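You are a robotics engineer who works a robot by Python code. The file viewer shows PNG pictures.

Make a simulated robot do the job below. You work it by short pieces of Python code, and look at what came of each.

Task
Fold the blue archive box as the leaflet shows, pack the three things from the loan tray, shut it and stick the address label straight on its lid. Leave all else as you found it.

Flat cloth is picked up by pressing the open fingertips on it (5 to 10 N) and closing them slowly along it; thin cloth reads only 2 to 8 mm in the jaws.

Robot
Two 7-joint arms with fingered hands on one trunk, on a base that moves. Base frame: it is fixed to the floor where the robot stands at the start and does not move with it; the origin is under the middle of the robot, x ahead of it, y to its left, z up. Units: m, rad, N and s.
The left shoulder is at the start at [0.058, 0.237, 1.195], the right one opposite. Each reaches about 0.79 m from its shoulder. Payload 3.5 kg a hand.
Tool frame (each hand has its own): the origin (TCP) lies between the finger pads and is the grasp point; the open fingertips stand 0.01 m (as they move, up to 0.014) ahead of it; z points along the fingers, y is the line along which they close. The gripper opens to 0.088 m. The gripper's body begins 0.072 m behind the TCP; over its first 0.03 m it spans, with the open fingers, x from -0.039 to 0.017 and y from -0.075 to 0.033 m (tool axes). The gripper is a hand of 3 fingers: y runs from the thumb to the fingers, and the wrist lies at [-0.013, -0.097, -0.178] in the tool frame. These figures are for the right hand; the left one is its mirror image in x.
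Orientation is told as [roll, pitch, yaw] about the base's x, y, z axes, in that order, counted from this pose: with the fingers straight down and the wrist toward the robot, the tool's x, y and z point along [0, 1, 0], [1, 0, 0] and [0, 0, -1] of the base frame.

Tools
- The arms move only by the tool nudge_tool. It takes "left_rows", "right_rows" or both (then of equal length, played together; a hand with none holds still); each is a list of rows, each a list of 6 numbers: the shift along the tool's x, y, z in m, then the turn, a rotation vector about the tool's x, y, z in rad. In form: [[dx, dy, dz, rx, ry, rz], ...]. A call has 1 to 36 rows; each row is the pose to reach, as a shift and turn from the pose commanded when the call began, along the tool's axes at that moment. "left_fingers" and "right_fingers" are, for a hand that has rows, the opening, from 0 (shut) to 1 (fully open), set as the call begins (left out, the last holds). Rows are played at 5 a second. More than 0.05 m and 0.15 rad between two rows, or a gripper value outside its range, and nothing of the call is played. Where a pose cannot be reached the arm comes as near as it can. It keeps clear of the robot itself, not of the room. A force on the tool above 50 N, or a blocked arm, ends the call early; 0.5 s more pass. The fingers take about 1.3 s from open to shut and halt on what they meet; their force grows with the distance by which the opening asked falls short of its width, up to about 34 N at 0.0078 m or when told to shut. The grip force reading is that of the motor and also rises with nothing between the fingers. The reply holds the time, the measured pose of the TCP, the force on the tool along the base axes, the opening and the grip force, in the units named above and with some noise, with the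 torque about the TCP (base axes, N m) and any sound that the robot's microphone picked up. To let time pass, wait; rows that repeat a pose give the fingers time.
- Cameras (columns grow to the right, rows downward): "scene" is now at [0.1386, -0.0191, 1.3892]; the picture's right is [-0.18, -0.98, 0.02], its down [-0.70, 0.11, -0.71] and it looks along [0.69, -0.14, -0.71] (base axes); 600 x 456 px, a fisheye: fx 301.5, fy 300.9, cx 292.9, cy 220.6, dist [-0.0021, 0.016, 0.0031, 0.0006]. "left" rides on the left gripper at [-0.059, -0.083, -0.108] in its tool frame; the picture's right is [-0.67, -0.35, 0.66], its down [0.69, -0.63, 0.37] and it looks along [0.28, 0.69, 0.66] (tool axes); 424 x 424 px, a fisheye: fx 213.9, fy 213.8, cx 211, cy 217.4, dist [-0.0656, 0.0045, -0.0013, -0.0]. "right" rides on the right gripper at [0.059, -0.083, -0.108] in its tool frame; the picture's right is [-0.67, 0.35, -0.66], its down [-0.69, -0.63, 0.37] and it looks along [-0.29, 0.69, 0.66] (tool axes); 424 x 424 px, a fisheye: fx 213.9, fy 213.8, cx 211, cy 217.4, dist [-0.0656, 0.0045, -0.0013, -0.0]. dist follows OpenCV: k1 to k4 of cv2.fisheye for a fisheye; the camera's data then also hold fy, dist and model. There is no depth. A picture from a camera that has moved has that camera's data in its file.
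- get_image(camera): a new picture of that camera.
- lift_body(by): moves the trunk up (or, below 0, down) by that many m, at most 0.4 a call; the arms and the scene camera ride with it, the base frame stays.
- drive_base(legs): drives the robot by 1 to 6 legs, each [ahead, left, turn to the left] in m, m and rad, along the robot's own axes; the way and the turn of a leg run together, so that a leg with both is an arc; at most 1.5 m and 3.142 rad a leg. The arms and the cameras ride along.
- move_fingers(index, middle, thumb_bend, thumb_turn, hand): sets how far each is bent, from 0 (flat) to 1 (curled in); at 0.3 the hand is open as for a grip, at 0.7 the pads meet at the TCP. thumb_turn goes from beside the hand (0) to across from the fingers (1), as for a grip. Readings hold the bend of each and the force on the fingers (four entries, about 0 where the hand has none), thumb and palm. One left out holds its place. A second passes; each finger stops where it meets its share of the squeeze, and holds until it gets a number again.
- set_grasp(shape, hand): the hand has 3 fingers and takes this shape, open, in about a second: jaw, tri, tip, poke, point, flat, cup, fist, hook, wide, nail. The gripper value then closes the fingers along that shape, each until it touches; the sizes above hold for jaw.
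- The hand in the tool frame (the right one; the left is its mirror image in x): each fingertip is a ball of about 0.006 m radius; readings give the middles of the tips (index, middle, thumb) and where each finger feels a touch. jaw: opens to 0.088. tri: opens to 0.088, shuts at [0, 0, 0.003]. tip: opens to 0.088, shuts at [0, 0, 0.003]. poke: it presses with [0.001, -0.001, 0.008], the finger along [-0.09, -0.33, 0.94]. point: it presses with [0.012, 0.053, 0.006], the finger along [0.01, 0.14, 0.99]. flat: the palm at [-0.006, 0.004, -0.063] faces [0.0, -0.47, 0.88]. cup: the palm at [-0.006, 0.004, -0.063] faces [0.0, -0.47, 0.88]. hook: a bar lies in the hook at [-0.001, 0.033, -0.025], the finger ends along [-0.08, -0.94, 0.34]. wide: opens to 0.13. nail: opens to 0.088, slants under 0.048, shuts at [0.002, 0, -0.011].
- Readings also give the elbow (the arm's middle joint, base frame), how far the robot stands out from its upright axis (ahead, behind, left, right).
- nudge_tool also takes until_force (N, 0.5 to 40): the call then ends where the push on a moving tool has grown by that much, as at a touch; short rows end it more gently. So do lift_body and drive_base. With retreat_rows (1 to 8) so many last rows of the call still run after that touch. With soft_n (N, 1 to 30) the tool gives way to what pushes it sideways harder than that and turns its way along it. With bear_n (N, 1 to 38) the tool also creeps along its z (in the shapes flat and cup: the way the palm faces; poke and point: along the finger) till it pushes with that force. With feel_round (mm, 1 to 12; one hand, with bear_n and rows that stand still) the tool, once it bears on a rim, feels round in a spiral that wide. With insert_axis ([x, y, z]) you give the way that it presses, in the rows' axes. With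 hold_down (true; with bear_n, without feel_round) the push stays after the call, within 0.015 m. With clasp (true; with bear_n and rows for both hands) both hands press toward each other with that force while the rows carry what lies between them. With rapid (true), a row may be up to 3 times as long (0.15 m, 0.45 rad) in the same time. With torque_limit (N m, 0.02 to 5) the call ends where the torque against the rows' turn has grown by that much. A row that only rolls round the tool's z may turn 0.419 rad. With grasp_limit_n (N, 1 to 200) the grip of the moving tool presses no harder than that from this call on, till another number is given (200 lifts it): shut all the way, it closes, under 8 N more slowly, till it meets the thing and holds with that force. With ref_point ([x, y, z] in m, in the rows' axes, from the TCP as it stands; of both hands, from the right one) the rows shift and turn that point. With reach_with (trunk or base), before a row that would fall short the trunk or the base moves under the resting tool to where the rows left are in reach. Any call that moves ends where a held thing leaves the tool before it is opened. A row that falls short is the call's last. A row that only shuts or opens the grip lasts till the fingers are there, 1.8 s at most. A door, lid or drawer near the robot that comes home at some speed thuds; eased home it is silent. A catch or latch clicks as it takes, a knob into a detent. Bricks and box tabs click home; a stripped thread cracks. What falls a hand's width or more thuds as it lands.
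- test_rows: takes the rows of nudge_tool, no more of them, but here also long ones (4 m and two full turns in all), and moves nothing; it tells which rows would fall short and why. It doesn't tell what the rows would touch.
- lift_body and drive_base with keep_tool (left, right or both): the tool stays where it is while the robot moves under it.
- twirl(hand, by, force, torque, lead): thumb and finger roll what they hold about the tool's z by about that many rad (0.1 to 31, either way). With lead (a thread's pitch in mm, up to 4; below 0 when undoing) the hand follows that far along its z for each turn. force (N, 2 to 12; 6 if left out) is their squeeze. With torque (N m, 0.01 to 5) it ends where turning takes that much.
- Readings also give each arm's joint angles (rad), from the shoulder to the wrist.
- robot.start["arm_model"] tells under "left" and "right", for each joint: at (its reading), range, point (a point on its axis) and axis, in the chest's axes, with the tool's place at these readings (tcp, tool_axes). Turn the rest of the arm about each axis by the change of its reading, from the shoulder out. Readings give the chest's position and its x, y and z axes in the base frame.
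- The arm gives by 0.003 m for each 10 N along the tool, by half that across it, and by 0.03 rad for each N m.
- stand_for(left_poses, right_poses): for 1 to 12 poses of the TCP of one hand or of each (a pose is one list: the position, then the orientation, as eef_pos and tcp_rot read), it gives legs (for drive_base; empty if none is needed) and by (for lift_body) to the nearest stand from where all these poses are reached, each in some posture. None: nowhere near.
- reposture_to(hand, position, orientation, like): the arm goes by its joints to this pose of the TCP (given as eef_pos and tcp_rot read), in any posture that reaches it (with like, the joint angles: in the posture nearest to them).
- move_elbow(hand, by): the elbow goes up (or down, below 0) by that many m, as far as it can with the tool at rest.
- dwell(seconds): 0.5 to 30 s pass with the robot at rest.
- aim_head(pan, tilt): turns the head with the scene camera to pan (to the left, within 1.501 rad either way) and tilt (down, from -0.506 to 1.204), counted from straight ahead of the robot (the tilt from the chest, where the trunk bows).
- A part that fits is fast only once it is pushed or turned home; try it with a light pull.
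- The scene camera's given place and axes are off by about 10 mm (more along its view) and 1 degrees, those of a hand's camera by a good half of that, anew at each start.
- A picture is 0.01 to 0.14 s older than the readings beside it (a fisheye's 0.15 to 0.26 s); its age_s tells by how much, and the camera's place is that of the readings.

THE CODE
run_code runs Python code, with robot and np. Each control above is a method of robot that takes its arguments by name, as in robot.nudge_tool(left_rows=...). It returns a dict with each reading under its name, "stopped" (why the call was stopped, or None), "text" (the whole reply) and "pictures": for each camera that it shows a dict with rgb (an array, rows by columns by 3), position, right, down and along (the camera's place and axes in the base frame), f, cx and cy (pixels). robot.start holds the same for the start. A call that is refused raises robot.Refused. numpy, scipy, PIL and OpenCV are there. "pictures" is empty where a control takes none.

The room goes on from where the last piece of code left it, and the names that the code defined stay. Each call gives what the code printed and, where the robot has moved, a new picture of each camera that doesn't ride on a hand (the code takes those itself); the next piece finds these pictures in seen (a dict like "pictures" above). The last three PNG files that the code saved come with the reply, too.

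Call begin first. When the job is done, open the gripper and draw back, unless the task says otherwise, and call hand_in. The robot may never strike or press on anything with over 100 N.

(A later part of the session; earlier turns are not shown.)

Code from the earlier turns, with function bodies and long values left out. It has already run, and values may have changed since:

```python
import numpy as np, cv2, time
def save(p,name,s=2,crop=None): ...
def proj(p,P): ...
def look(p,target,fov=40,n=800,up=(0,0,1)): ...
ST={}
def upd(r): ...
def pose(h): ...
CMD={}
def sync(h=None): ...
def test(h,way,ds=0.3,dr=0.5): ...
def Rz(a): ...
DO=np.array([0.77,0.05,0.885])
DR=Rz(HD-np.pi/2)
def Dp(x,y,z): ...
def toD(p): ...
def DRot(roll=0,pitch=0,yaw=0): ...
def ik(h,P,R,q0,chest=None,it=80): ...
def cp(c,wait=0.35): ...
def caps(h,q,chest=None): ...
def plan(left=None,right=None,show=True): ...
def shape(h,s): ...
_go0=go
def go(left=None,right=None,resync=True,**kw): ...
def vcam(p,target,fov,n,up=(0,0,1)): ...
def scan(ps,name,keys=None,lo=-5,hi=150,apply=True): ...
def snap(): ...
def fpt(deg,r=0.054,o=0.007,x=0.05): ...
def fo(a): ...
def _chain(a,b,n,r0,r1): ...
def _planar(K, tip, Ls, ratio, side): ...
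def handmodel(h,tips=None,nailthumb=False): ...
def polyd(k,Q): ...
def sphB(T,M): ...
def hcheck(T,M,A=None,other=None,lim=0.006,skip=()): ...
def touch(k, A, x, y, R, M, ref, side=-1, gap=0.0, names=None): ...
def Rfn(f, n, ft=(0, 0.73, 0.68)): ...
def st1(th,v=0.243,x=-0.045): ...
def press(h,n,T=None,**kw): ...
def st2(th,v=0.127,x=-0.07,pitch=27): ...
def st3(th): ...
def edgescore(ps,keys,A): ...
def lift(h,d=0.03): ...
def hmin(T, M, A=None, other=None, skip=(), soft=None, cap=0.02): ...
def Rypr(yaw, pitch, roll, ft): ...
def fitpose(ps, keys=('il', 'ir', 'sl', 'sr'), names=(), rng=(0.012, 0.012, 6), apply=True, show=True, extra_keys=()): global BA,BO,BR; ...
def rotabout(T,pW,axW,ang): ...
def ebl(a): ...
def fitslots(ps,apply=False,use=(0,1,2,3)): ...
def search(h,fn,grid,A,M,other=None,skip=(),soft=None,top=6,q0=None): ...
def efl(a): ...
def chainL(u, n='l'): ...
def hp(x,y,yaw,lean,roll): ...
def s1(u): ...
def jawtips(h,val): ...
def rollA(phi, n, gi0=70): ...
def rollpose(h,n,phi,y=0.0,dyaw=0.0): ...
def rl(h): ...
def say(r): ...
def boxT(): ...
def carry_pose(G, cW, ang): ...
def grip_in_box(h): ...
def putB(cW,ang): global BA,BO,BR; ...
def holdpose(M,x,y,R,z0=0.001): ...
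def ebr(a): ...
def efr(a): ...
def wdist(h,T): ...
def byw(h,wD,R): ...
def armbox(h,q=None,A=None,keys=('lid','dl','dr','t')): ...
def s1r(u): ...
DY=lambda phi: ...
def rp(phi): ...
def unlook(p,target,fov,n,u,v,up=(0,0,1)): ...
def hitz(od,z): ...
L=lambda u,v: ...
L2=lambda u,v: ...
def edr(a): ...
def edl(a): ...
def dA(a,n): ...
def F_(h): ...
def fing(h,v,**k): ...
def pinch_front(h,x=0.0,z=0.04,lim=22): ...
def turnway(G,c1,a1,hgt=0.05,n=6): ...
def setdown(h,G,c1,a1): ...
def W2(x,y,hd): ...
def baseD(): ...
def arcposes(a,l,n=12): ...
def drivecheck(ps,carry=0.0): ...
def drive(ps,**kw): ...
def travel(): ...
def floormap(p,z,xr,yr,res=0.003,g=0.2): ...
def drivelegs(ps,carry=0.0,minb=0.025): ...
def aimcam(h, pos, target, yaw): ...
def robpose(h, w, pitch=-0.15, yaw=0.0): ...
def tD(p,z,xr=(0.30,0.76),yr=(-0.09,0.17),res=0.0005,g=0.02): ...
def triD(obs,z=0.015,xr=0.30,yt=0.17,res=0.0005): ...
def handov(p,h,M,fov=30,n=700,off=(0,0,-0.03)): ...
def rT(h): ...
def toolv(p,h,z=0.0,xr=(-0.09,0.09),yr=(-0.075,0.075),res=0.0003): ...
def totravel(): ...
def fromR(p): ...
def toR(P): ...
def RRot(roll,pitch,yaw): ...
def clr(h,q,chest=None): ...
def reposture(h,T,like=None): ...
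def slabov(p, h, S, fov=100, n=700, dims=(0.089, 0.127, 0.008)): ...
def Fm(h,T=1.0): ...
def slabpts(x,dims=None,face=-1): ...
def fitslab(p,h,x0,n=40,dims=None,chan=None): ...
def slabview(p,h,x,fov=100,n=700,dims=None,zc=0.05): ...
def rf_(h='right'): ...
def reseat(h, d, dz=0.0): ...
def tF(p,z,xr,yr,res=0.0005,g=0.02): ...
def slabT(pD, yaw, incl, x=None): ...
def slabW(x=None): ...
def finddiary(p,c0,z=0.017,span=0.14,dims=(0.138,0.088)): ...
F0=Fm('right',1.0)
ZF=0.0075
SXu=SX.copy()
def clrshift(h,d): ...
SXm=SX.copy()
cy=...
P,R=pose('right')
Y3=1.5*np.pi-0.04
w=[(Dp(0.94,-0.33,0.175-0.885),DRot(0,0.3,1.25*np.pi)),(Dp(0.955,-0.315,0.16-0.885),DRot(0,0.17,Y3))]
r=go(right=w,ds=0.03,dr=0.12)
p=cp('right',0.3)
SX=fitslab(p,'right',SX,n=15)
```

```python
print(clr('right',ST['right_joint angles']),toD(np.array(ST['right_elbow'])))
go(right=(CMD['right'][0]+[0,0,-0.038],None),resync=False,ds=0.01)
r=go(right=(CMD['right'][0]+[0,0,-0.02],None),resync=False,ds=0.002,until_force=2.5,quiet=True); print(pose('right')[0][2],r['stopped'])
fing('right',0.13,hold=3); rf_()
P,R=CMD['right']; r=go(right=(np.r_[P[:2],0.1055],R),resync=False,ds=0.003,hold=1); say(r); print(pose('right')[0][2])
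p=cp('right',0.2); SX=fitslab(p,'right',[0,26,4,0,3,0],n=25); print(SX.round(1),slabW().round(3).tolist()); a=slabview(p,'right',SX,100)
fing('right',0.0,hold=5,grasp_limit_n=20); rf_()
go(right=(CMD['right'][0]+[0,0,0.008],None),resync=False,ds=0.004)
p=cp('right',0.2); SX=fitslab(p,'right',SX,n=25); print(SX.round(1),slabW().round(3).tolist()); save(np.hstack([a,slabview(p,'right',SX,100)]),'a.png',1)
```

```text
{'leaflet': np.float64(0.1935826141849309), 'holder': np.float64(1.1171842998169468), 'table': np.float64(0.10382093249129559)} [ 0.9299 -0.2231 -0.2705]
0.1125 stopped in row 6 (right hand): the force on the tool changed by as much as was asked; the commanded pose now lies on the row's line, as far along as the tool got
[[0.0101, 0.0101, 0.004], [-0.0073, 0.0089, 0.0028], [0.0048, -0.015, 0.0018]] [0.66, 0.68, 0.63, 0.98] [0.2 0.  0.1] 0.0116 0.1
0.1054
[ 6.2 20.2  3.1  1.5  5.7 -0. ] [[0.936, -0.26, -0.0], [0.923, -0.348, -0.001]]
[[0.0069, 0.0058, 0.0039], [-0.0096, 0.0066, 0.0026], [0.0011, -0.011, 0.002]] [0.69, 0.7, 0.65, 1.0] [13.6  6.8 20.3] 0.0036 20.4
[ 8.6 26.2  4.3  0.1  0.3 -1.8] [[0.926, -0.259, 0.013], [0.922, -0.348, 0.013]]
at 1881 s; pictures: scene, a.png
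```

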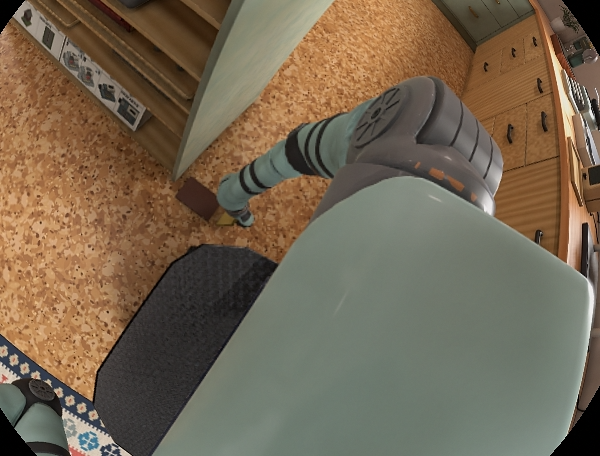

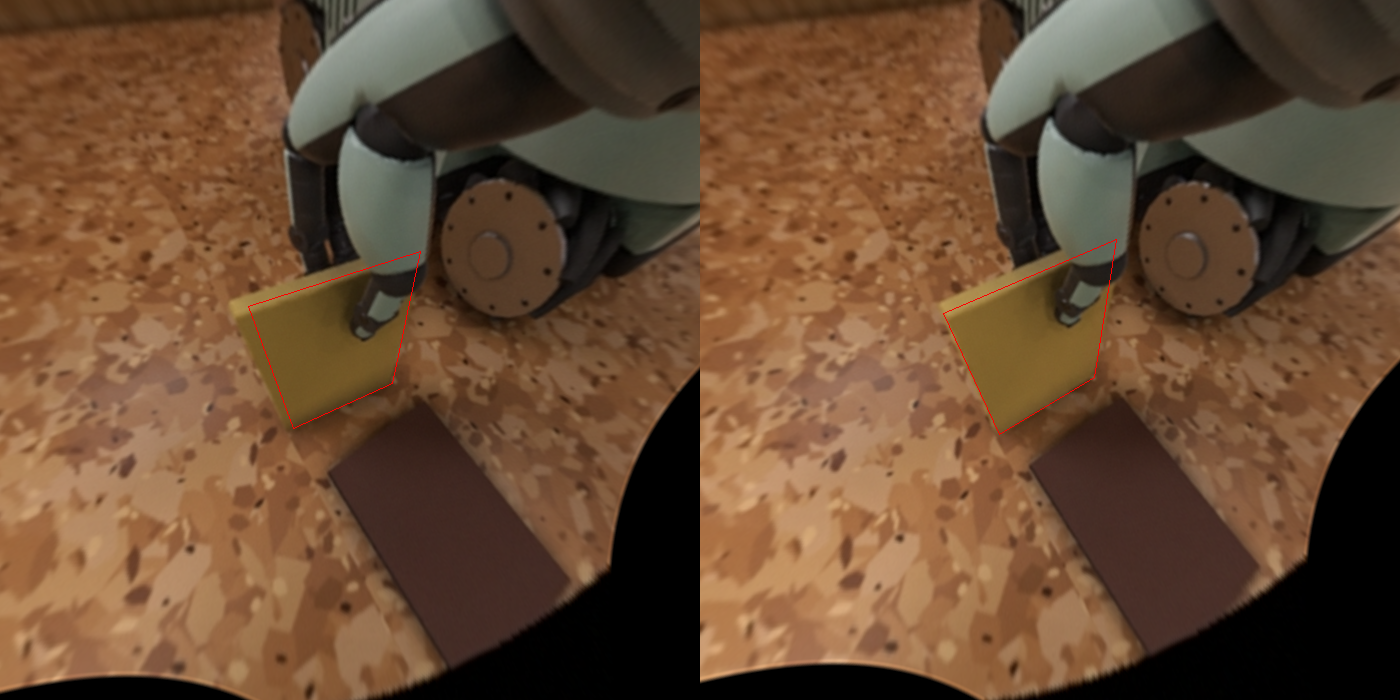

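```python
import inspect,time
S=snap()
rf_('right'); print(slabW().round(4), toD(pose('right')[0]).round(4))
SXn=fitslab(S[2],'right',SX); print(SXn.round(1),SX)
C_,o=finddiary(S[0],(0.83,-0.31)); print(C_.round(4))
from PIL import Image
a=slabview(S[2],'right',SXn,fov=110,n=600); b=look(S[0],Dp(0.82,-0.31,-0.87),30,600)
Image.fromarray(np.hstack([a,b])).save('a.png')
Image.fromarray(S[0]['rgb']).save('b.png')
print(clr('right',ST['right_joint angles']), ST['right_joint angles'])
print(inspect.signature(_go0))
```

```text
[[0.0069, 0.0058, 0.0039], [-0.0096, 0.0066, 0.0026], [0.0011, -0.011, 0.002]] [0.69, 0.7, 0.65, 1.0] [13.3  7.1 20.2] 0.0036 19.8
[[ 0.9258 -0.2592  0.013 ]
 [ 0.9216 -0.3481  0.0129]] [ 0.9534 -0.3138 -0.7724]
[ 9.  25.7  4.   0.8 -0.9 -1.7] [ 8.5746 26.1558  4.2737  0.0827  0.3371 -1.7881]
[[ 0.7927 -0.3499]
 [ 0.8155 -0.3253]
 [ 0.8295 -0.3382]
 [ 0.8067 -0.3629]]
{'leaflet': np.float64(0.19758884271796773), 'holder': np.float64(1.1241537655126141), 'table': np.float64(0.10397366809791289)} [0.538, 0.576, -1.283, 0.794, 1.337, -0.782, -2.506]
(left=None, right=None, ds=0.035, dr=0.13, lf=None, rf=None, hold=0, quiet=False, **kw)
at 1883 s; pictures: a.png, b.png
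```

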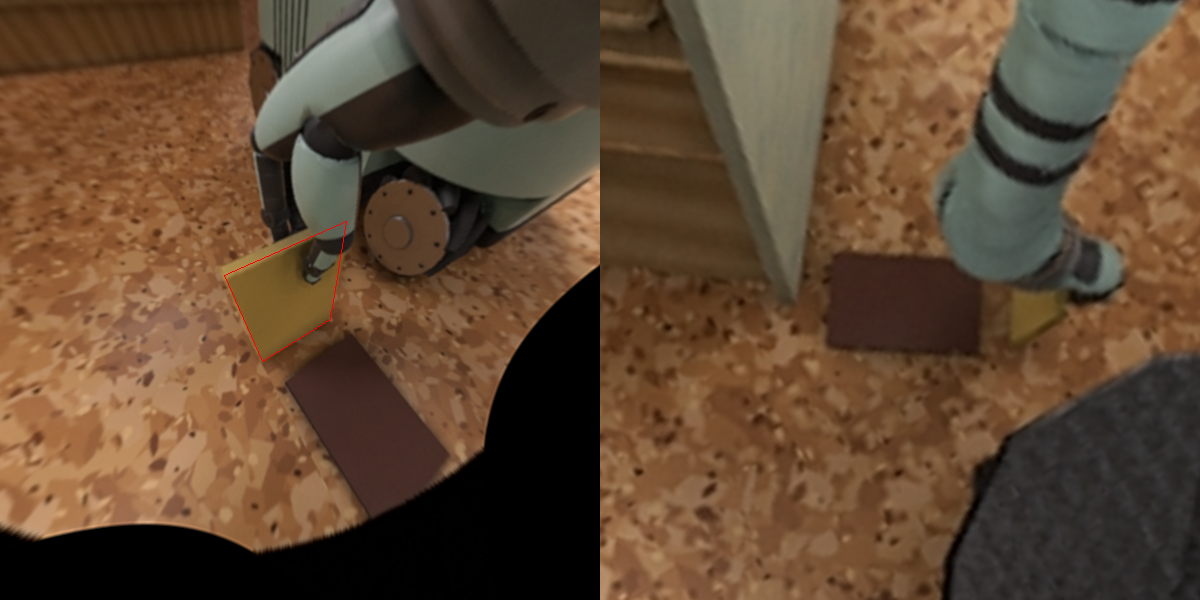

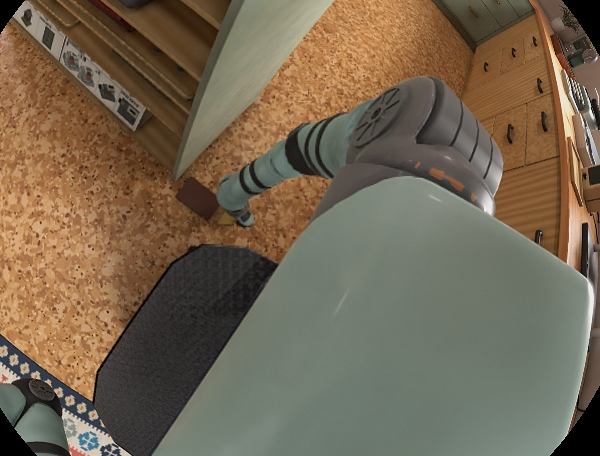

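```python
SX=(SX+SXn)/2
def arcpt(th,pre=0.0,hx=0.729,L=0.138,c=0.007,z0=0.0055):
    # contact point on the diary's end face (c above its lower edge) when tipped by th about the far bottom edge (which slides out as the top edge bears on the panel)
    x0=hx+0.017*np.sin(th)
    return np.array([x0+(L-pre)*np.cos(th)-c*np.sin(th), z0+(L-pre)*np.sin(th)+c*np.cos(th)])
q=np.array(ST['right_joint angles'])
for th,incl in [(-1,0.35),(0,0.35),(10,0.4),(20,0.45),(30,0.55),(45,0.7),(60,0.85),(75,1.0),(88,1.1)]:
    x,z=(0.912,0.013) if th<0 else arcpt(np.radians(th),0.01)
    P,R=slabT((x,-0.298,z),Y3+0.0,incl)
    q,e=ik('right',P,R,q); c=clr('right',q)
    cam=toD(P+R@np.array([0.059,-0.083,-0.108])); wr=toD(P+R@np.array([-0.013,-0.097,-0.178]))
    print(th,round(x,3),round(z,3),'tcp',(toD(P)+[0,0,0.885]).round(3),'e',round(e,4),'tab',round(c['table'],3),'cam',(cam+[0,0,.885]).round(3),'wr',(wr+[0,0,.885]).round(3),q.round(2))
```

```text
-1 0.912 0.013 tcp [ 0.953 -0.308  0.109] e 0.0001 tab 0.123 cam [ 0.905 -0.246  0.235] wr [ 0.908 -0.318  0.307] [ 0.51  0.58 -1.29  0.78  1.23 -0.62 -2.52]
0 0.857 0.012 tcp [ 0.898 -0.308  0.108] e 0.0001 tab 0.068 cam [ 0.85  -0.246  0.235] wr [ 0.853 -0.318  0.306] [ 0.6   0.55 -1.25  0.7   1.36 -0.7  -2.62]
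10 0.857 0.035 tcp [ 0.902 -0.309  0.128] e 0.0001 tab 0.082 cam [ 0.861 -0.247  0.257] wr [ 0.867 -0.318  0.328] [ 0.57  0.68 -1.31  0.95  1.17 -0.68 -2.36]
20 0.853 0.056 tcp [ 0.903 -0.309  0.147] e 0.0001 tab 0.093 cam [ 0.868 -0.247  0.278] wr [ 0.878 -0.319  0.349] [ 0.53  0.77 -1.3   1.13  1.   -0.68 -2.17]
30 0.845 0.076 tcp [ 0.904 -0.309  0.161] e 0.0001 tab 0.114 cam [ 0.882 -0.248  0.295] wr [ 0.899 -0.32   0.364] [ 0.45  0.82 -1.25  1.26  0.73 -0.65 -1.99]
45 0.827 0.101 tcp [ 0.898 -0.31   0.177] e 0.0 tab 0.132 cam [ 0.896 -0.249  0.313] wr [ 0.923 -0.322  0.378] [ 0.32  0.83 -1.12  1.36  0.4  -0.63 -1.82]
60 0.802 0.12 tcp [ 0.883 -0.31   0.184] e 0.0002 tab 0.139 cam [ 0.902 -0.251  0.319] wr [ 0.938 -0.323  0.379] [ 0.22  0.79 -0.98  1.37  0.09 -0.58 -1.72]
75 0.772 0.131 tcp [ 0.862 -0.31   0.183] e 0.0 tab 0.138 cam [ 0.901 -0.252  0.313] wr [ 0.946 -0.325  0.367] [ 0.15  0.69 -0.82  1.29 -0.23 -0.47 -1.64]
88 0.743 0.134 tcp [ 0.838 -0.311  0.176] e 0.0001 tab 0.128 cam [ 0.89  -0.252  0.302] wr [ 0.94  -0.326  0.351] [ 0.13  0.59 -0.69  1.18 -0.49 -0.36 -1.6 ]
at 1883 s; pictures: none, as the robot has not moved
```

```python
open('h35.py','w').write('''
def pushto(x,z,incl,y=-0.298,ds=0.005,hold=2,**kw):
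    r=go(right=slabT((x,y,z),Y3,incl),resync=False,ds=ds,dr=0.06,hold=hold,quiet=True,**kw)
    F=(np.array(ST['right_ft_force'])-F0)@DR
    print('x,z,i',round(x,3),round(z,3),incl,'edge',slabW().mean(0).round(4),'F',F.round(2),r['stopped'] or '')
    return F
''')
exec(open('h35.py').read())
F0=np.zeros(3)
pushto(0.915,0.0135,0.42)
F0=Fm('right',1.0); print(F0)
for x in (0.895,0.88,0.868):
    F=pushto(x,0.0135,0.42,until_force=5)
S=snap()
x_=fitslab(S[2],'right',SX); print(x_.round(1), slabW(x_).round(4))
a=slabview(S[2],'right',x_,fov=100,n=600,zc=0.1); b=look(S[0],Dp(0.82,-0.31,-0.87),25,600)
Image.fromarray(np.hstack([a,b])).save('a.png')
```

```text
x,z,i 0.915 0.013 0.42 edge [ 0.9155 -0.2969  0.0144] F [-0.16  0.56 -0.9 ] 
[ 0.1  1.2 -1.5]
x,z,i 0.895 0.013 0.42 edge [ 0.8951 -0.2973  0.0129] F [-0.12 -1.21  0.4 ] 
x,z,i 0.88 0.013 0.42 edge [ 0.8816 -0.2976  0.0138] F [ 0.99 -1.31  1.2 ] 
x,z,i 0.868 0.013 0.42 edge [ 0.8685 -0.2978  0.015 ] F [ 0.01 -1.87  1.  ] 
[11.  24.   2.3 -1.4  3.3 -2.1] [[ 0.8747 -0.2542  0.0093]
 [ 0.8671 -0.3428  0.0136]]
at 1892 s; pictures: scene, a.png
```

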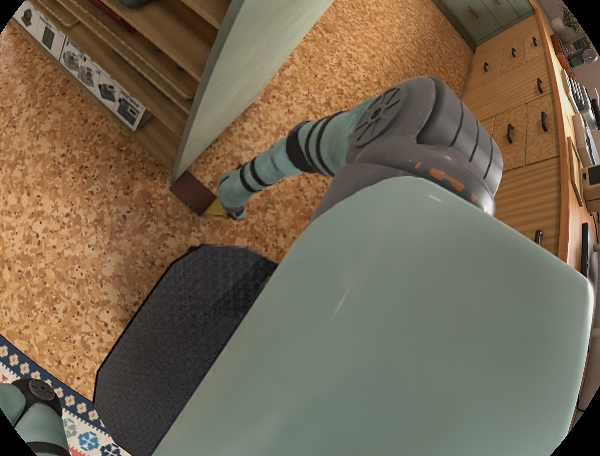

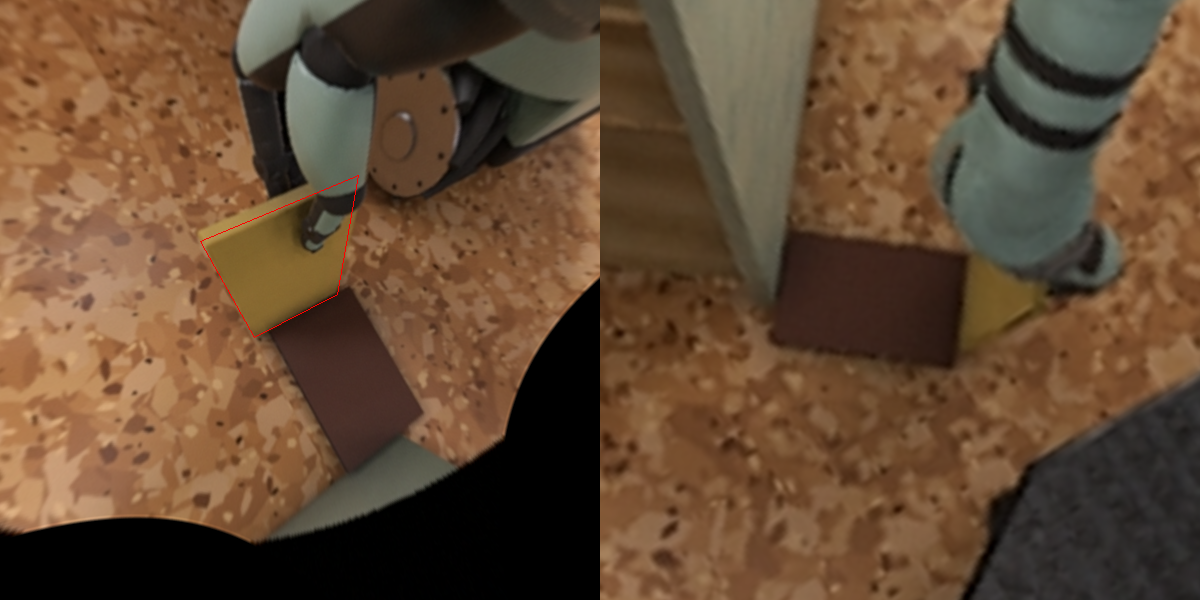

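```python
open('h35.py','a').write('''
def shot(x0=None,fovs=25):
    global S,x_
    time.sleep(0.3); S=[cp('scene',0),None,cp('right',0)]
    x_=fitslab(S[2],'right',x_ if x0 is None else x0,n=25); print('fit',x_.round(1), slabW(x_).round(4).tolist())
    a=slabview(S[2],'right',x_,fov=100,n=600,zc=0.1); b=look(S[0],Dp(0.80,-0.31,-0.85),fovs,600)
    return np.hstack([a,b])
''')
exec(open('h35.py').read())
pushto(0.857,0.0135,0.42,until_force=6)
pushto(0.846,0.014,0.42,until_force=6)
rf_()
Image.fromarray(shot(np.array([11,24,-4,-1.4,3,-2.]))).save('a.png')
```

```text
x,z,i 0.857 0.013 0.42 edge [ 0.8575 -0.2979  0.0146] F [ 0.97 -0.99  0.3 ] 
x,z,i 0.846 0.014 0.42 edge [ 0.8483 -0.2989  0.0129] F [ 1.1  -0.92  1.1 ] 
[[0.0049, 0.0064, 0.0038], [-0.0102, 0.0052, 0.0034], [0.0016, -0.0114, 0.0029]] [0.68, 0.7, 0.66, 1.0] [15.6  5.3 19.2] 0.0021 20.2
fit [11.4 24.6 -8.2 -0.3  3.7 -2.4] [[0.873, -0.2548, 0.0027], [0.8642, -0.3433, 0.0055]]
at 1897 s; pictures: scene, a.png
```

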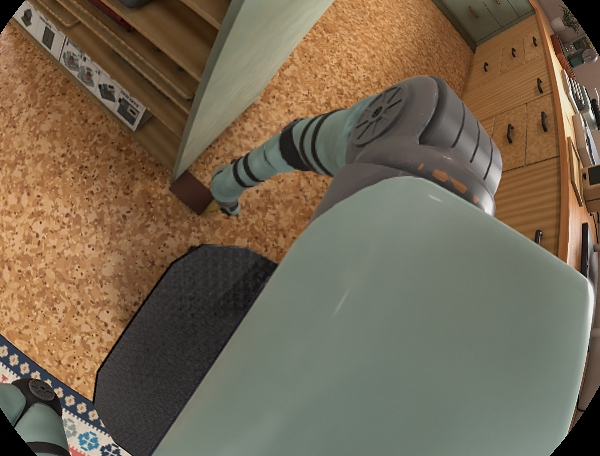

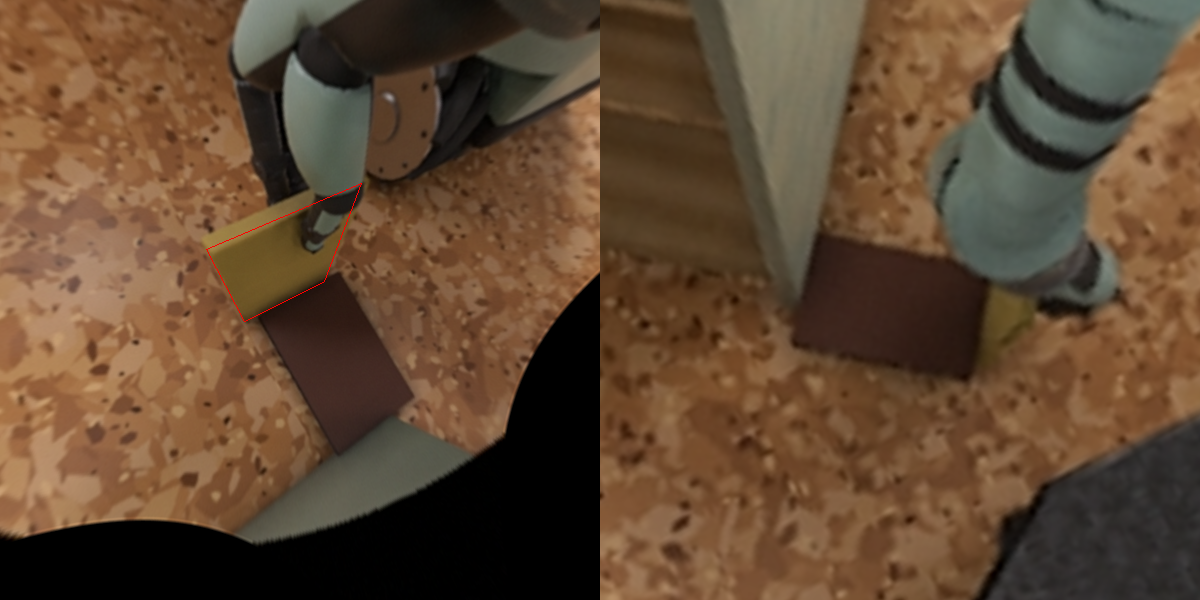

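```python
a=tF(S[0],0.017,(0.68,0.92),(-0.40,-0.20),0.0004); b=tF(S[2],0.0225,(0.68,0.92),(-0.40,-0.20),0.0004)
Image.fromarray(np.hstack([np.asarray(a),np.asarray(b)])).save('a.png')
```

```text
at 1897 s; pictures: a.png
```

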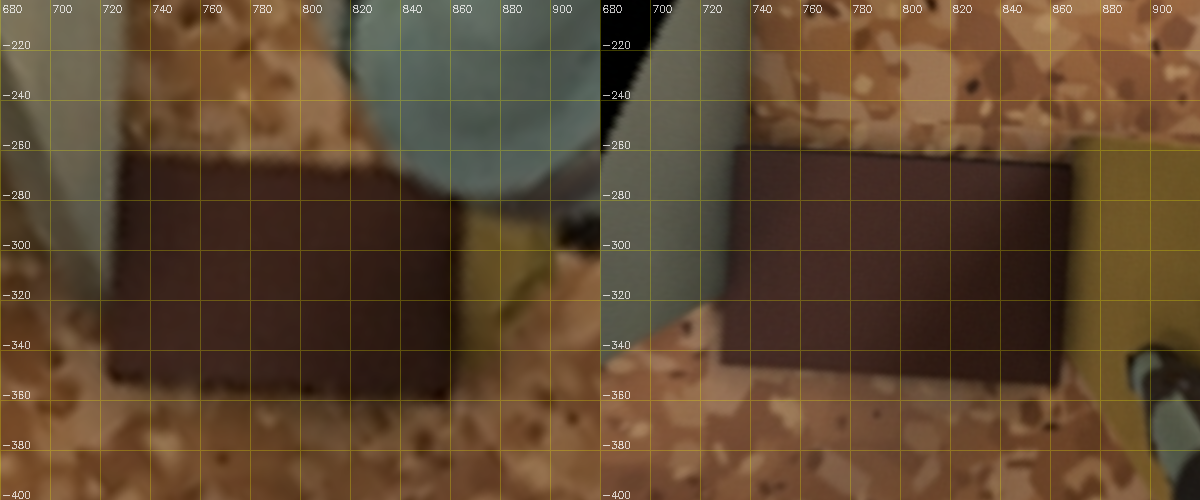

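```python
open('h35.py','a').write('''
def arcT(th,ir,dl,c=0.006,dx=0.0,dz=0.0):
    x,z=arcpt(np.radians(th),0.0,0.7295,0.138,c); xs=SX.copy(); xs[0]=11;xs[1]=24.6; xs[2]=4-dl
    return slabT((x+dx,-0.298+0.058*(0.8675-x),z+dz),Y3-0.015,ir,xs)
def arcgo(L,ds=0.004,hold=1,**kw):
    r=go(right=[arcT(*a) for a in L],resync=False,ds=ds,dr=0.05,hold=hold,quiet=True,**kw)
    print(L[-1],'F',((np.array(ST['right_ft_force'])-F0)@DR).round(2),r['stopped'] or '', 'clr',round(clr('right',ST['right_joint angles'])['table'],3))
''')
exec(open('h35.py').read())
arcgo([(0,0.25,21,0.004)],hold=2,until_force=6); rf_()
arcgo([(4,0.27,22),(9,0.3,22)],hold=2); rf_()
Image.fromarray(shot(np.array([11,24,-17,-1.4,3,-2.]))).save('a.png')
```

```text
(0, 0.25, 21, 0.004) F [ 3.77 -0.61  0.2 ]  clr 0.124
[[0.0064, 0.0073, 0.0038], [-0.0096, 0.0076, 0.0026], [0.0015, -0.0108, 0.0018]] [0.67, 0.68, 0.65, 1.0] [19.8  9.3 24.2] 0.0033 20.1
(9, 0.3, 22) F [ 3.74 -1.12  1.  ]  clr 0.138
[[0.0083, 0.0087, 0.0041], [-0.0098, 0.01, 0.0037], [0.0015, -0.0108, 0.0018]] [0.66, 0.67, 0.66, 1.0] [18.2  8.4 22.5] 0.0046 20.2
fit [  9.8  25.  -16.   -0.3   0.    0.1] [[0.8693, -0.2538, 0.0344], [0.8644, -0.3426, 0.0355]]
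at 1903 s; pictures: scene, a.png
```

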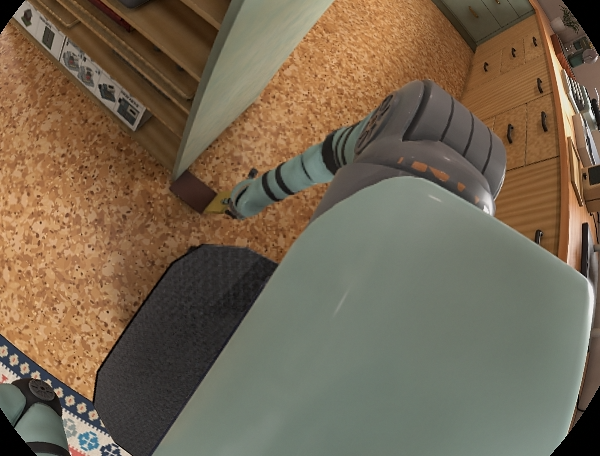

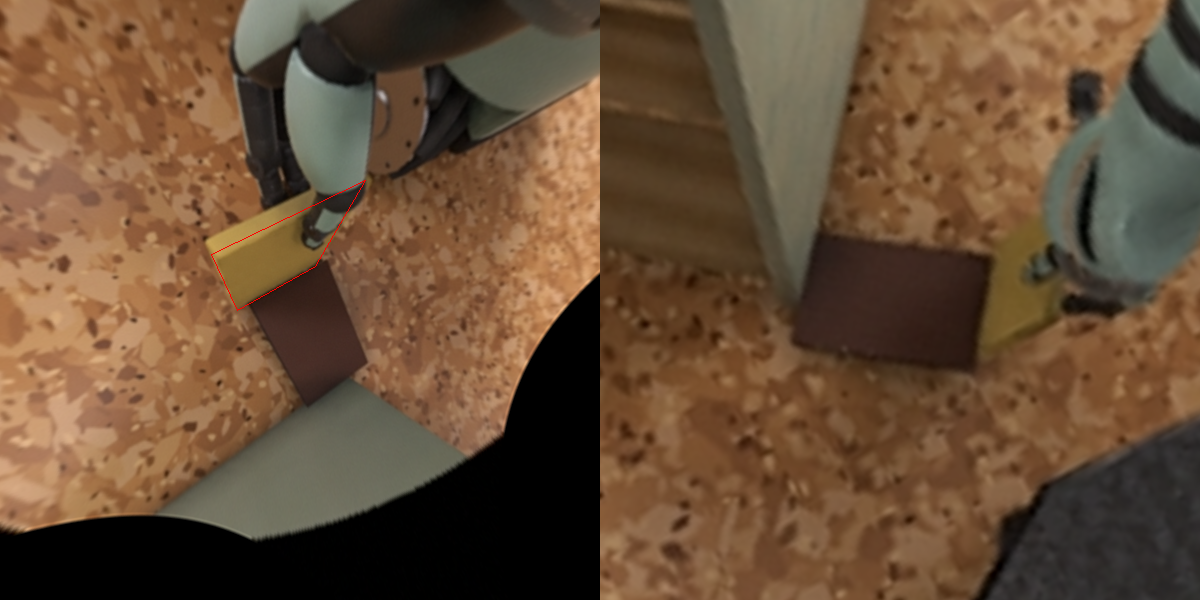

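```python
open('h35.py','a').write('''
def panelclr(q,P,R):
    # clearance of arm capsules and some hand points from the end panel (face x=0.731+0.055*(y+0.3), y>-0.322)
    def d(pD):
        dx=pD[...,0]-(0.731+0.055*(pD[...,1]+0.3)); dy=-0.322-pD[...,1]
        return np.where((dx>0)|(dy>0),np.hypot(np.maximum(dx,0),np.maximum(dy,0)),np.maximum(dx,dy))
    out=[]
    for a,b,r in caps('right',q)[1:]:
        pts=(a+np.linspace(0,1,10)[:,None]*(b-a)-DO)@DR; pts=pts[pts[:,2]<0.03]
        out.append(round(float(d(pts).min()-r),3) if len(pts) else 9)
    return out
''')
exec(open('h35.py').read())
print([round(c[2],3) for c in caps('right',np.array(ST['right_joint angles']))])
q=np.array(ST['right_joint angles'])
for a in [(20,0.25,20),(30,0.2,18),(40,0.15,17),(50,0.15,15),(58,0.18,13),(62,0.3,10),(70,0.2,13),(66,0.5,3),(75,0.6,2),(86,0.7,0)]:
    P,R=arcT(*a); q,e=ik('right',P,R,q)
    cam=toD(P+R@np.array([0.059,-0.083,-0.108])); wr=toD(P+R@np.array([-0.013,-0.097,-0.178]))
    print(a,'tcp',(toD(P)+[0,0,0.885]).round(3),round(e,4),panelclr(q,P,R),'cam',cam[0].round(3),'wr',wr[0].round(3),'tab',round(clr('right',q)['table'],3))
```

```text
[0.05, 0.048, 0.04, 0.04, 0.022, 0.018]
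(20, 0.25, 20) tcp [ 0.895 -0.31   0.158] 0.0002 [0.165, 0.13, 0.13, 0.154, 0.129] cam 0.881 wr 0.9 tab 0.116
(30, 0.2, 18) tcp [ 0.881 -0.31   0.181] 0.0001 [0.139, 0.099, 0.099, 0.131, 0.104] cam 0.856 wr 0.869 tab 0.085
(40, 0.15, 17) tcp [ 0.864 -0.309  0.202] 0.0 [0.114, 0.068, 0.068, 0.106, 0.077] cam 0.83 wr 0.838 tab 0.054
(50, 0.15, 15) tcp [ 0.848 -0.308  0.218] 0.0 [0.096, 0.046, 0.046, 0.086, 0.057] cam 0.809 wr 0.816 tab 0.031
(58, 0.18, 13) tcp [ 0.836 -0.307  0.228] 0.0 [0.087, 0.033, 0.033, 0.074, 0.045] cam 0.797 wr 0.803 tab 0.018
(62, 0.3, 10) tcp [ 0.84  -0.307  0.229] 0.0 [0.101, 0.05, 0.05, 0.086, 0.058] cam 0.81 wr 0.821 tab 0.036
(70, 0.2, 13) tcp [ 0.813 -0.306  0.239] 0.0 [0.073, 0.014, 0.014, 0.053, 0.024] cam 0.777 wr 0.784 tab -0.0
(66, 0.5, 3) tcp [ 0.851 -0.308  0.224] 0.0 [0.121, 0.077, 0.077, 0.105, 0.079] cam 0.831 wr 0.847 tab 0.062
(75, 0.6, 2) tcp [ 0.839 -0.307  0.224] 0.0 [0.129, 0.082, 0.082, 0.102, 0.079] cam 0.83 wr 0.852 tab 0.066
(86, 0.7, 0) tcp [ 0.822 -0.306  0.221] 0.0 [0.129, 0.077, 0.077, 0.092, 0.07] cam 0.821 wr 0.847 tab 0.057
at 1903 s; pictures: none, as the robot has not moved
```

```python
arcgo([(14,0.28,21),(20,0.25,21),(25,0.22,20),(30,0.2,19),(35,0.18,19),(40,0.16,18),(45,0.15,18),(50,0.15,17)],ds=0.006,hold=1); rf_()
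im=shot(np.array([10,25,-12,-0.3,0,-1.]))
Image.fromarray(im).save('a.png')
```

```text
(50, 0.15, 17) F [-0.16 -0.58  0.7 ]  clr 0.04
[[0.007, 0.007, 0.004], [-0.0097, 0.0055, 0.0035], [0.0032, -0.0108, 0.0019]] [0.67, 0.7, 0.66, 1.0] [12.8  5.3 17.9] 0.0036 20.3
fit [13.  27.1 -4.4 -3.4  5.8 -2.9] [[0.8169, -0.2572, 0.1178], [0.8052, -0.345, 0.1269]]
at 1910 s; pictures: scene, a.png
```

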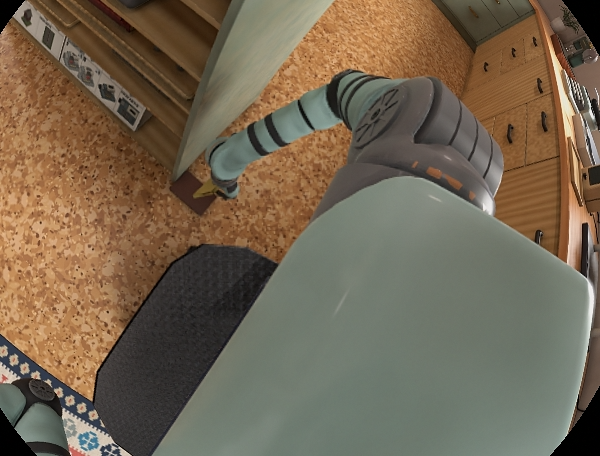

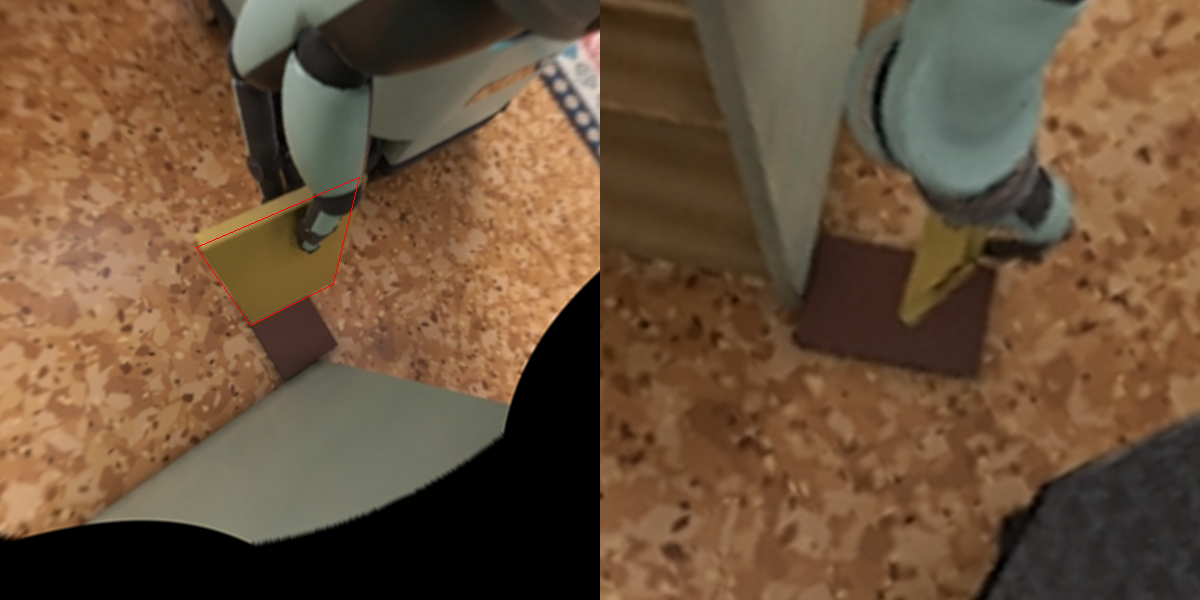

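```python
print(ST.get('text','')[-400:] if 'text' in ST else list(ST.keys()))
SX=x_.copy(); SX0=SX.copy()
xs=np.array([12,26.5,0,-1.5,2,-2.]); 
go(right=[slabT((0.86,-0.298,0.10),Y3,0.3,xs),slabT((0.895,-0.298,0.05),Y3,0.35,xs),slabT((0.895,-0.298,0.022),Y3,0.3,xs)],resync=False,ds=0.02,quiet=True)
r=go(right=slabT((0.895,-0.298,0.004),Y3,0.3,xs),resync=False,ds=0.003,until_force=2,hold=2,quiet=True); print(r['stopped'])
im=shot(xs); rf_()
a=tF(S[2],0.0225,(0.68,0.92),(-0.40,-0.20),0.0004)
Image.fromarray(im).save('a.png'); Image.fromarray(np.asarray(a)).save('b.png')
```

```text
ight_elbow: [1.7076, 0.1095, 0.6586]
right joints allow a turn about the tool's z of: [3.316, -3.665]
trunk travel left (down, up): [0.0, 0.454]
robot x, y, heading: [2.0094, -0.2905, -2.909]
stands out: [0.644, 0.251, 0.305, 0.531]
chest position: [1.8867, -0.3187, 0.8834]
chest axes: [[-0.8335, -0.197, -0.5162], [0.2294, -0.9733, 0.0009], [-0.5026, -0.1177, 0.8565]]
head pan, tilt: [-1.0, 1.098]
stopped in row 7 (right hand): the force on the tool changed by as much as was asked; the commanded pose now lies on the row's line, as far along as the tool got
fit [10.5 27.  -1.6 -2.8  2.2 -2.5] [[0.8995, -0.258, 0.0052], [0.8959, -0.347, 0.007]]
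[[0.007, 0.007, 0.004], [-0.0095, 0.0068, 0.0032], [0.0007, -0.0107, 0.0017]] [0.68, 0.7, 0.66, 1.0] [13.  6. 19.] 0.0036 20.0
at 1917 s; pictures: scene, a.png, b.png
```

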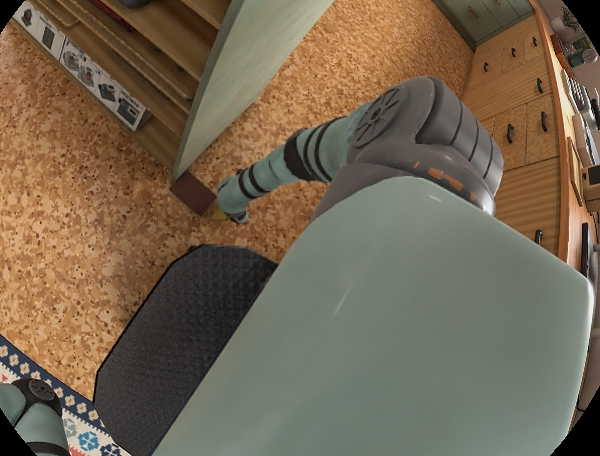

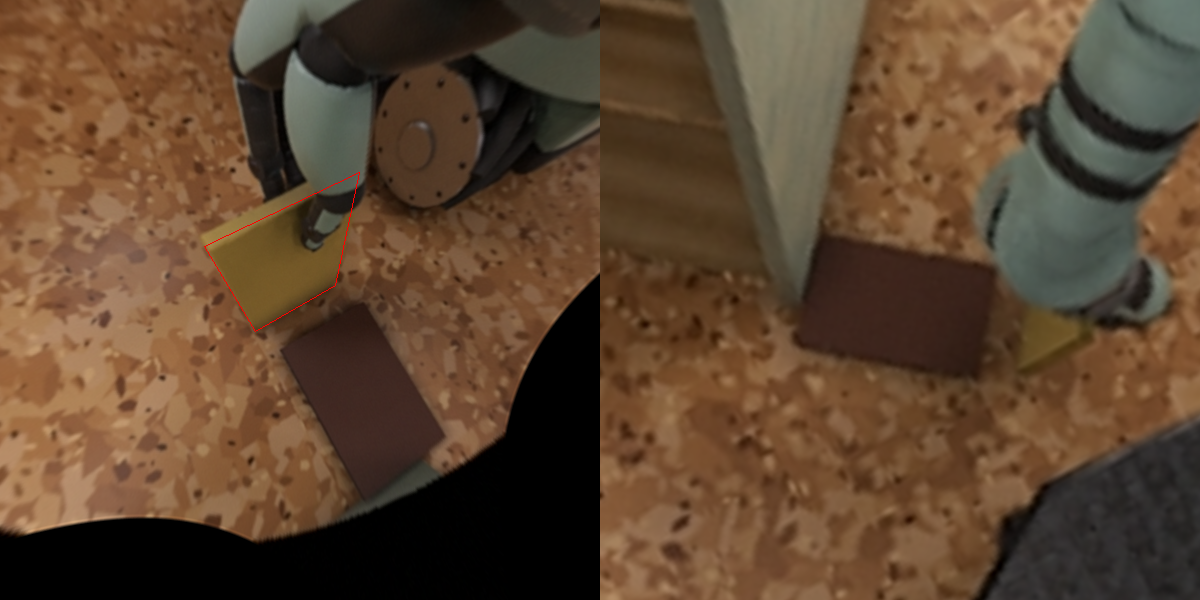

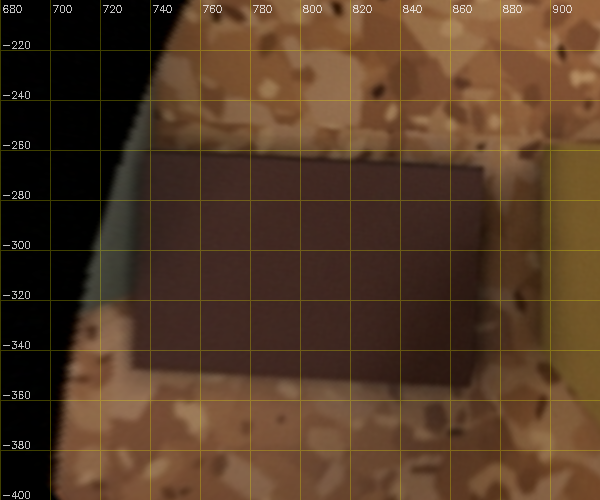

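```python
open('h35.py','a').write('''
XS=np.array([11,27,4,-1.5,1.5,-2.])
def arcT(th,ir,dl,c=0.006,dx=0.0,dz=0.0):
    x,z=arcpt(np.radians(th),0.0,0.7295,0.138,c,0.004); xs=XS.copy(); xs[2]=4-dl
    return slabT((x+dx,-0.298+0.058*(0.8675-x),z+dz),Y3-0.015,ir,xs)
def grab():
    p=cp('right',0); return dict(p=p,pose=pose('right'),F=((np.array(ST['right_ft_force'])-F0)@DR),t=ST['time'] if 'time' in ST else None)
''')
exec(open('h35.py').read())
print([k for k in ST.keys() if 'left' not in k and 'right' not in k])
arcgo([(0,0.25,5,0.006,0.02),(0,0.22,8,0.005,0.0),(0,0.2,22,0.004)],ds=0.006,hold=2)
G=[]; time.sleep(0.3); G.append(grab())
arcgo([(5,0.2,23,0.004),(10,0.2,23,0.004),(15,0.2,23,0.004)],ds=0.013,hold=0)
for i in range(5):
    time.sleep(0.3); G.append(grab()); r=upd(robot.dwell(seconds=0.7)); print(((np.array(ST['right_ft_force'])-F0)@DR).round(1),ST.get('time'),ST.get('sound'))
ims=[]
for g in G:
    ims.append(look(g['p'],g['pose'][0]+g['pose'][1]@np.array([0,0.03,0.1]),60,400,-g['pose'][1][:,2]))
Image.fromarray(np.vstack([np.hstack(ims[:3]),np.hstack(ims[3:])])).save('a.png')
```

```text
['stopped', 'text', 'time', 'robot x, y, heading', 'stands out', 'chest position', 'chest axes', 'head pan, tilt', 'heard', 'stopped in leg 1', 'cut short']
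(0, 0.2, 22, 0.004) F [ 4.57 -0.72  0.  ]  clr 0.112
(15, 0.2, 23, 0.004) F [ 5.17 -1.2   1.  ]  clr 0.116
[ 5.7 -1.8  1.2] 1924.3 None
[ 5.3 -1.2  1.6] 1925.4 None
[ 4.2 -0.8  0.9] 1926.4 None
[ 4.4 -1.1  0.5] 1927.4 None
[ 5.  -2.2  1.4] 1928.5 None
at 1928 s; pictures: scene, a.png
```

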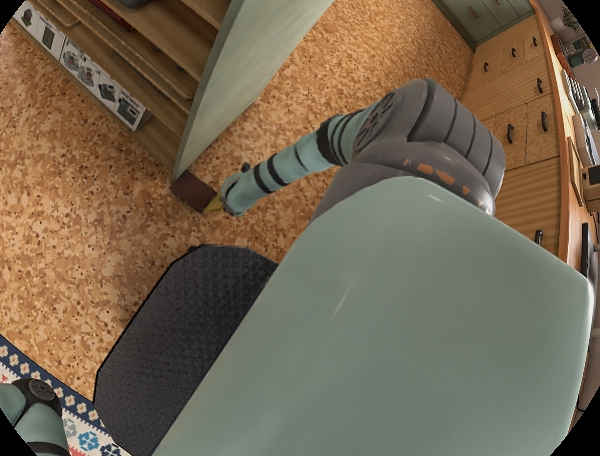

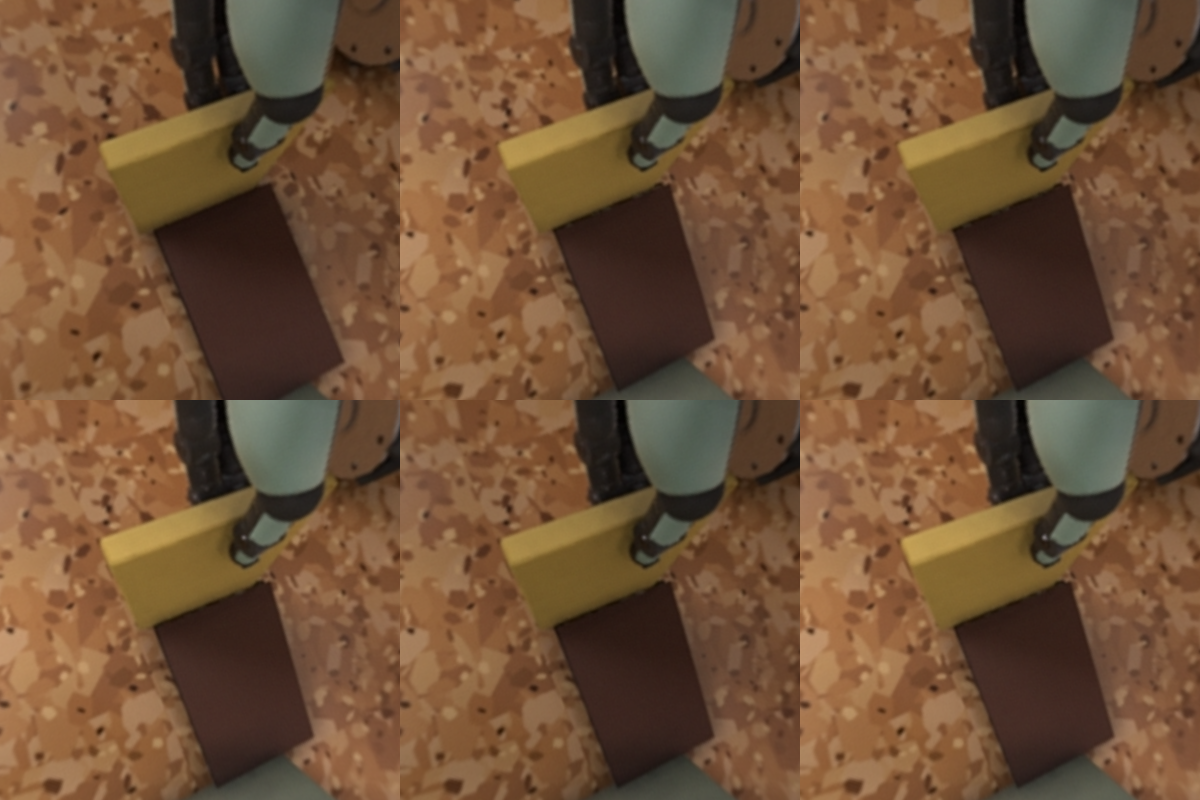

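```python
open('h35.py','a').write('''
def diarypts(v):
    # v: theta(deg), x,z of the top far edge (mm), y centre (mm), yaw(deg). returns 8 corners (top face first) in D coords with z over floor
    th=np.radians(v[0]); a=np.array([np.cos(th),0,np.sin(th)]); n=np.array([-np.sin(th),0,np.cos(th)]); y=np.array([0,1.,0])
    T=np.array([-0.044*y,0.044*y,0.044*y+0.138*a,-0.044*y+0.138*a]); Q=np.vstack([T,T-0.017*n])
    return Q@Rz(np.radians(v[4])).T+np.array([v[1],v[3],v[2]])*0.001
def Dw(Q): return DO+(np.asarray(Q)-[0,0,0.885])@DR.T
def edgefield(p):
    f=np.log(np.asarray(p['rgb']).astype(np.float32)+12); f=cv2.GaussianBlur(f,(0,0),0.9)
    g=np.dstack([(f[...,1]-f[...,2])*1.0,(f[...,1]-f[...,0])*1.5,f[...,1]*1.0]); return cv2.Sobel(g,cv2.CV_32F,1,0)/8,cv2.Sobel(g,cv2.CV_32F,0,1)/8
def edgesc(p,gx,gy,A_,B_,t0=0.05,t1=0.95):
    uv=proj(p,A_+(B_-A_)*np.linspace(t0,t1,25)[:,None]); t=np.diff(uv,axis=0); L=np.linalg.norm(t,axis=1); c=((uv[1:]+uv[:-1])/2).astype(np.float32); nr=np.c_[-t[:,1],t[:,0]]/(L[:,None]+1e-9)
    A=cv2.remap(gx,c[None,:,0],c[None,:,1],cv2.INTER_LINEAR)[0]; B=cv2.remap(gy,c[None,:,0],c[None,:,1],cv2.INTER_LINEAR)[0]
    return np.linalg.norm((A*nr[:,:1]+B*nr[:,1:]).mean(0))**0.7
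def fitdiary(p,v0,span=(6,3,3,3,2),n=400):
    from scipy.optimize import minimize
    gx,gy=edgefield(p); v0=np.array(v0,float)
    def sc(v):
        Q=Dw(diarypts(v)); return -sum(edgesc(p,gx,gy,Q[a],Q[b]) for a,b in ((0,1),(1,2),(2,3),(3,0)))+0.002*(v[1]-v0[1])**2+0.001*(v[2]-v0[2])**2
    rs=np.random.RandomState(1); cand=sorted([v0]+[v0+rs.uniform(-1,1,5)*span for i in range(n)],key=sc); best=None
    for c in cand[:3]:
        s=minimize(sc,c,method='Nelder-Mead',options=dict(initial_simplex=np.vstack([c,c+1.0*np.eye(5)]),maxfev=300,xatol=0.1,fatol=1e-4))
        if best is None or s.fun<best.fun: best=s
    return best.x
def analyse(g,v0,x0,fov=70,n=600):
    global pose
    p=g['p']; P,R=g['pose']; _p=pose; pose=lambda h:(P,R)
    try: x=fitslab(p,'right',x0,n=25)
    finally: pose=_p
    v=fitdiary(p,v0); Q=diarypts(v); E=(slabpts(x)@R.T+P-DO)@DR+[0,0,0.885]
    th=np.radians(v[0]); Ry=Rz(np.radians(v[4])); a=Ry@np.array([np.cos(th),0,np.sin(th)]); nn=Ry@np.array([-np.sin(th),0,np.cos(th)])
    ax=(E[0]+E[1]-E[2]-E[3]); i=np.degrees(np.arctan2(ax[0],ax[2]))
    print('diary',v.round(1),'slab',x.round(1),'i',round(i,1),'c',[round(((e-Q[4])@nn)*1000,1) for e in E[2:]],'gap',[round(((e-Q[4])@a-0.138)*1000,1) for e in E[2:]],'F',g['F'].round(1))
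    tg=P+R@np.array([0,0.02,0.1]); up=-R[:,2]; im=look(p,tg,fov,n,up).copy(); pr=vcam(p,tg,fov,n,up)
    cv2.polylines(im,[np.round(pr(slabpts(x)@R.T+P)).astype(np.int32)],True,(255,0,0),1); cv2.polylines(im,[np.round(pr(Dw(Q[:4]))).astype(np.int32)],True,(0,255,0),1)
    return im,v,x
''')
exec(open('h35.py').read())
ims=[]
for g,th in ((G[0],0),(G[1],14),(G[3],14),(G[5],14)):
    im,v,x=analyse(g,(th,731,21,-303,-3.3),np.array([11,27,-18,-1,1,-1.])); ims.append(im)
Image.fromarray(np.hstack([ims[0],ims[3]])).save('a.png')
```

```text
diary [   2.3  730.7   20.3 -302.6   -2.4] slab [ 10.7  26.3 -16.   -2.7   3.   -2.5] i 12.8 c [np.float64(-1.4), np.float64(2.0)] gap [np.float64(-0.8), np.float64(-2.6)] F [ 4.6 -0.7  0. ]
diary [  14.6  732.    23.4 -301.9   -2.5] slab [ 11.8  26.  -15.6  -2.3   3.6  -1.8] i 14.2 c [np.float64(1.5), np.float64(5.0)] gap [np.float64(-4.6), np.float64(-6.8)] F [ 5.2 -1.2  1. ]
diary [  14.5  733.3   23.1 -302.5   -2.8] slab [  9.8  29.3 -15.9  -2.3   3.5  -1.2] i 13.9 c [np.float64(4.6), np.float64(7.9)] gap [np.float64(-4.0), np.float64(-5.3)] F [ 5.3 -1.2  1.6]
diary [  14.6  733.2   23.2 -302.5   -2.8] slab [  9.5  29.1 -15.8  -2.3   3.3  -1.2] i 14.0 c [np.float64(4.4), np.float64(7.4)] gap [np.float64(-4.2), np.float64(-5.5)] F [ 4.4 -1.1  0.5]
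at 1928 s; pictures: a.png
```

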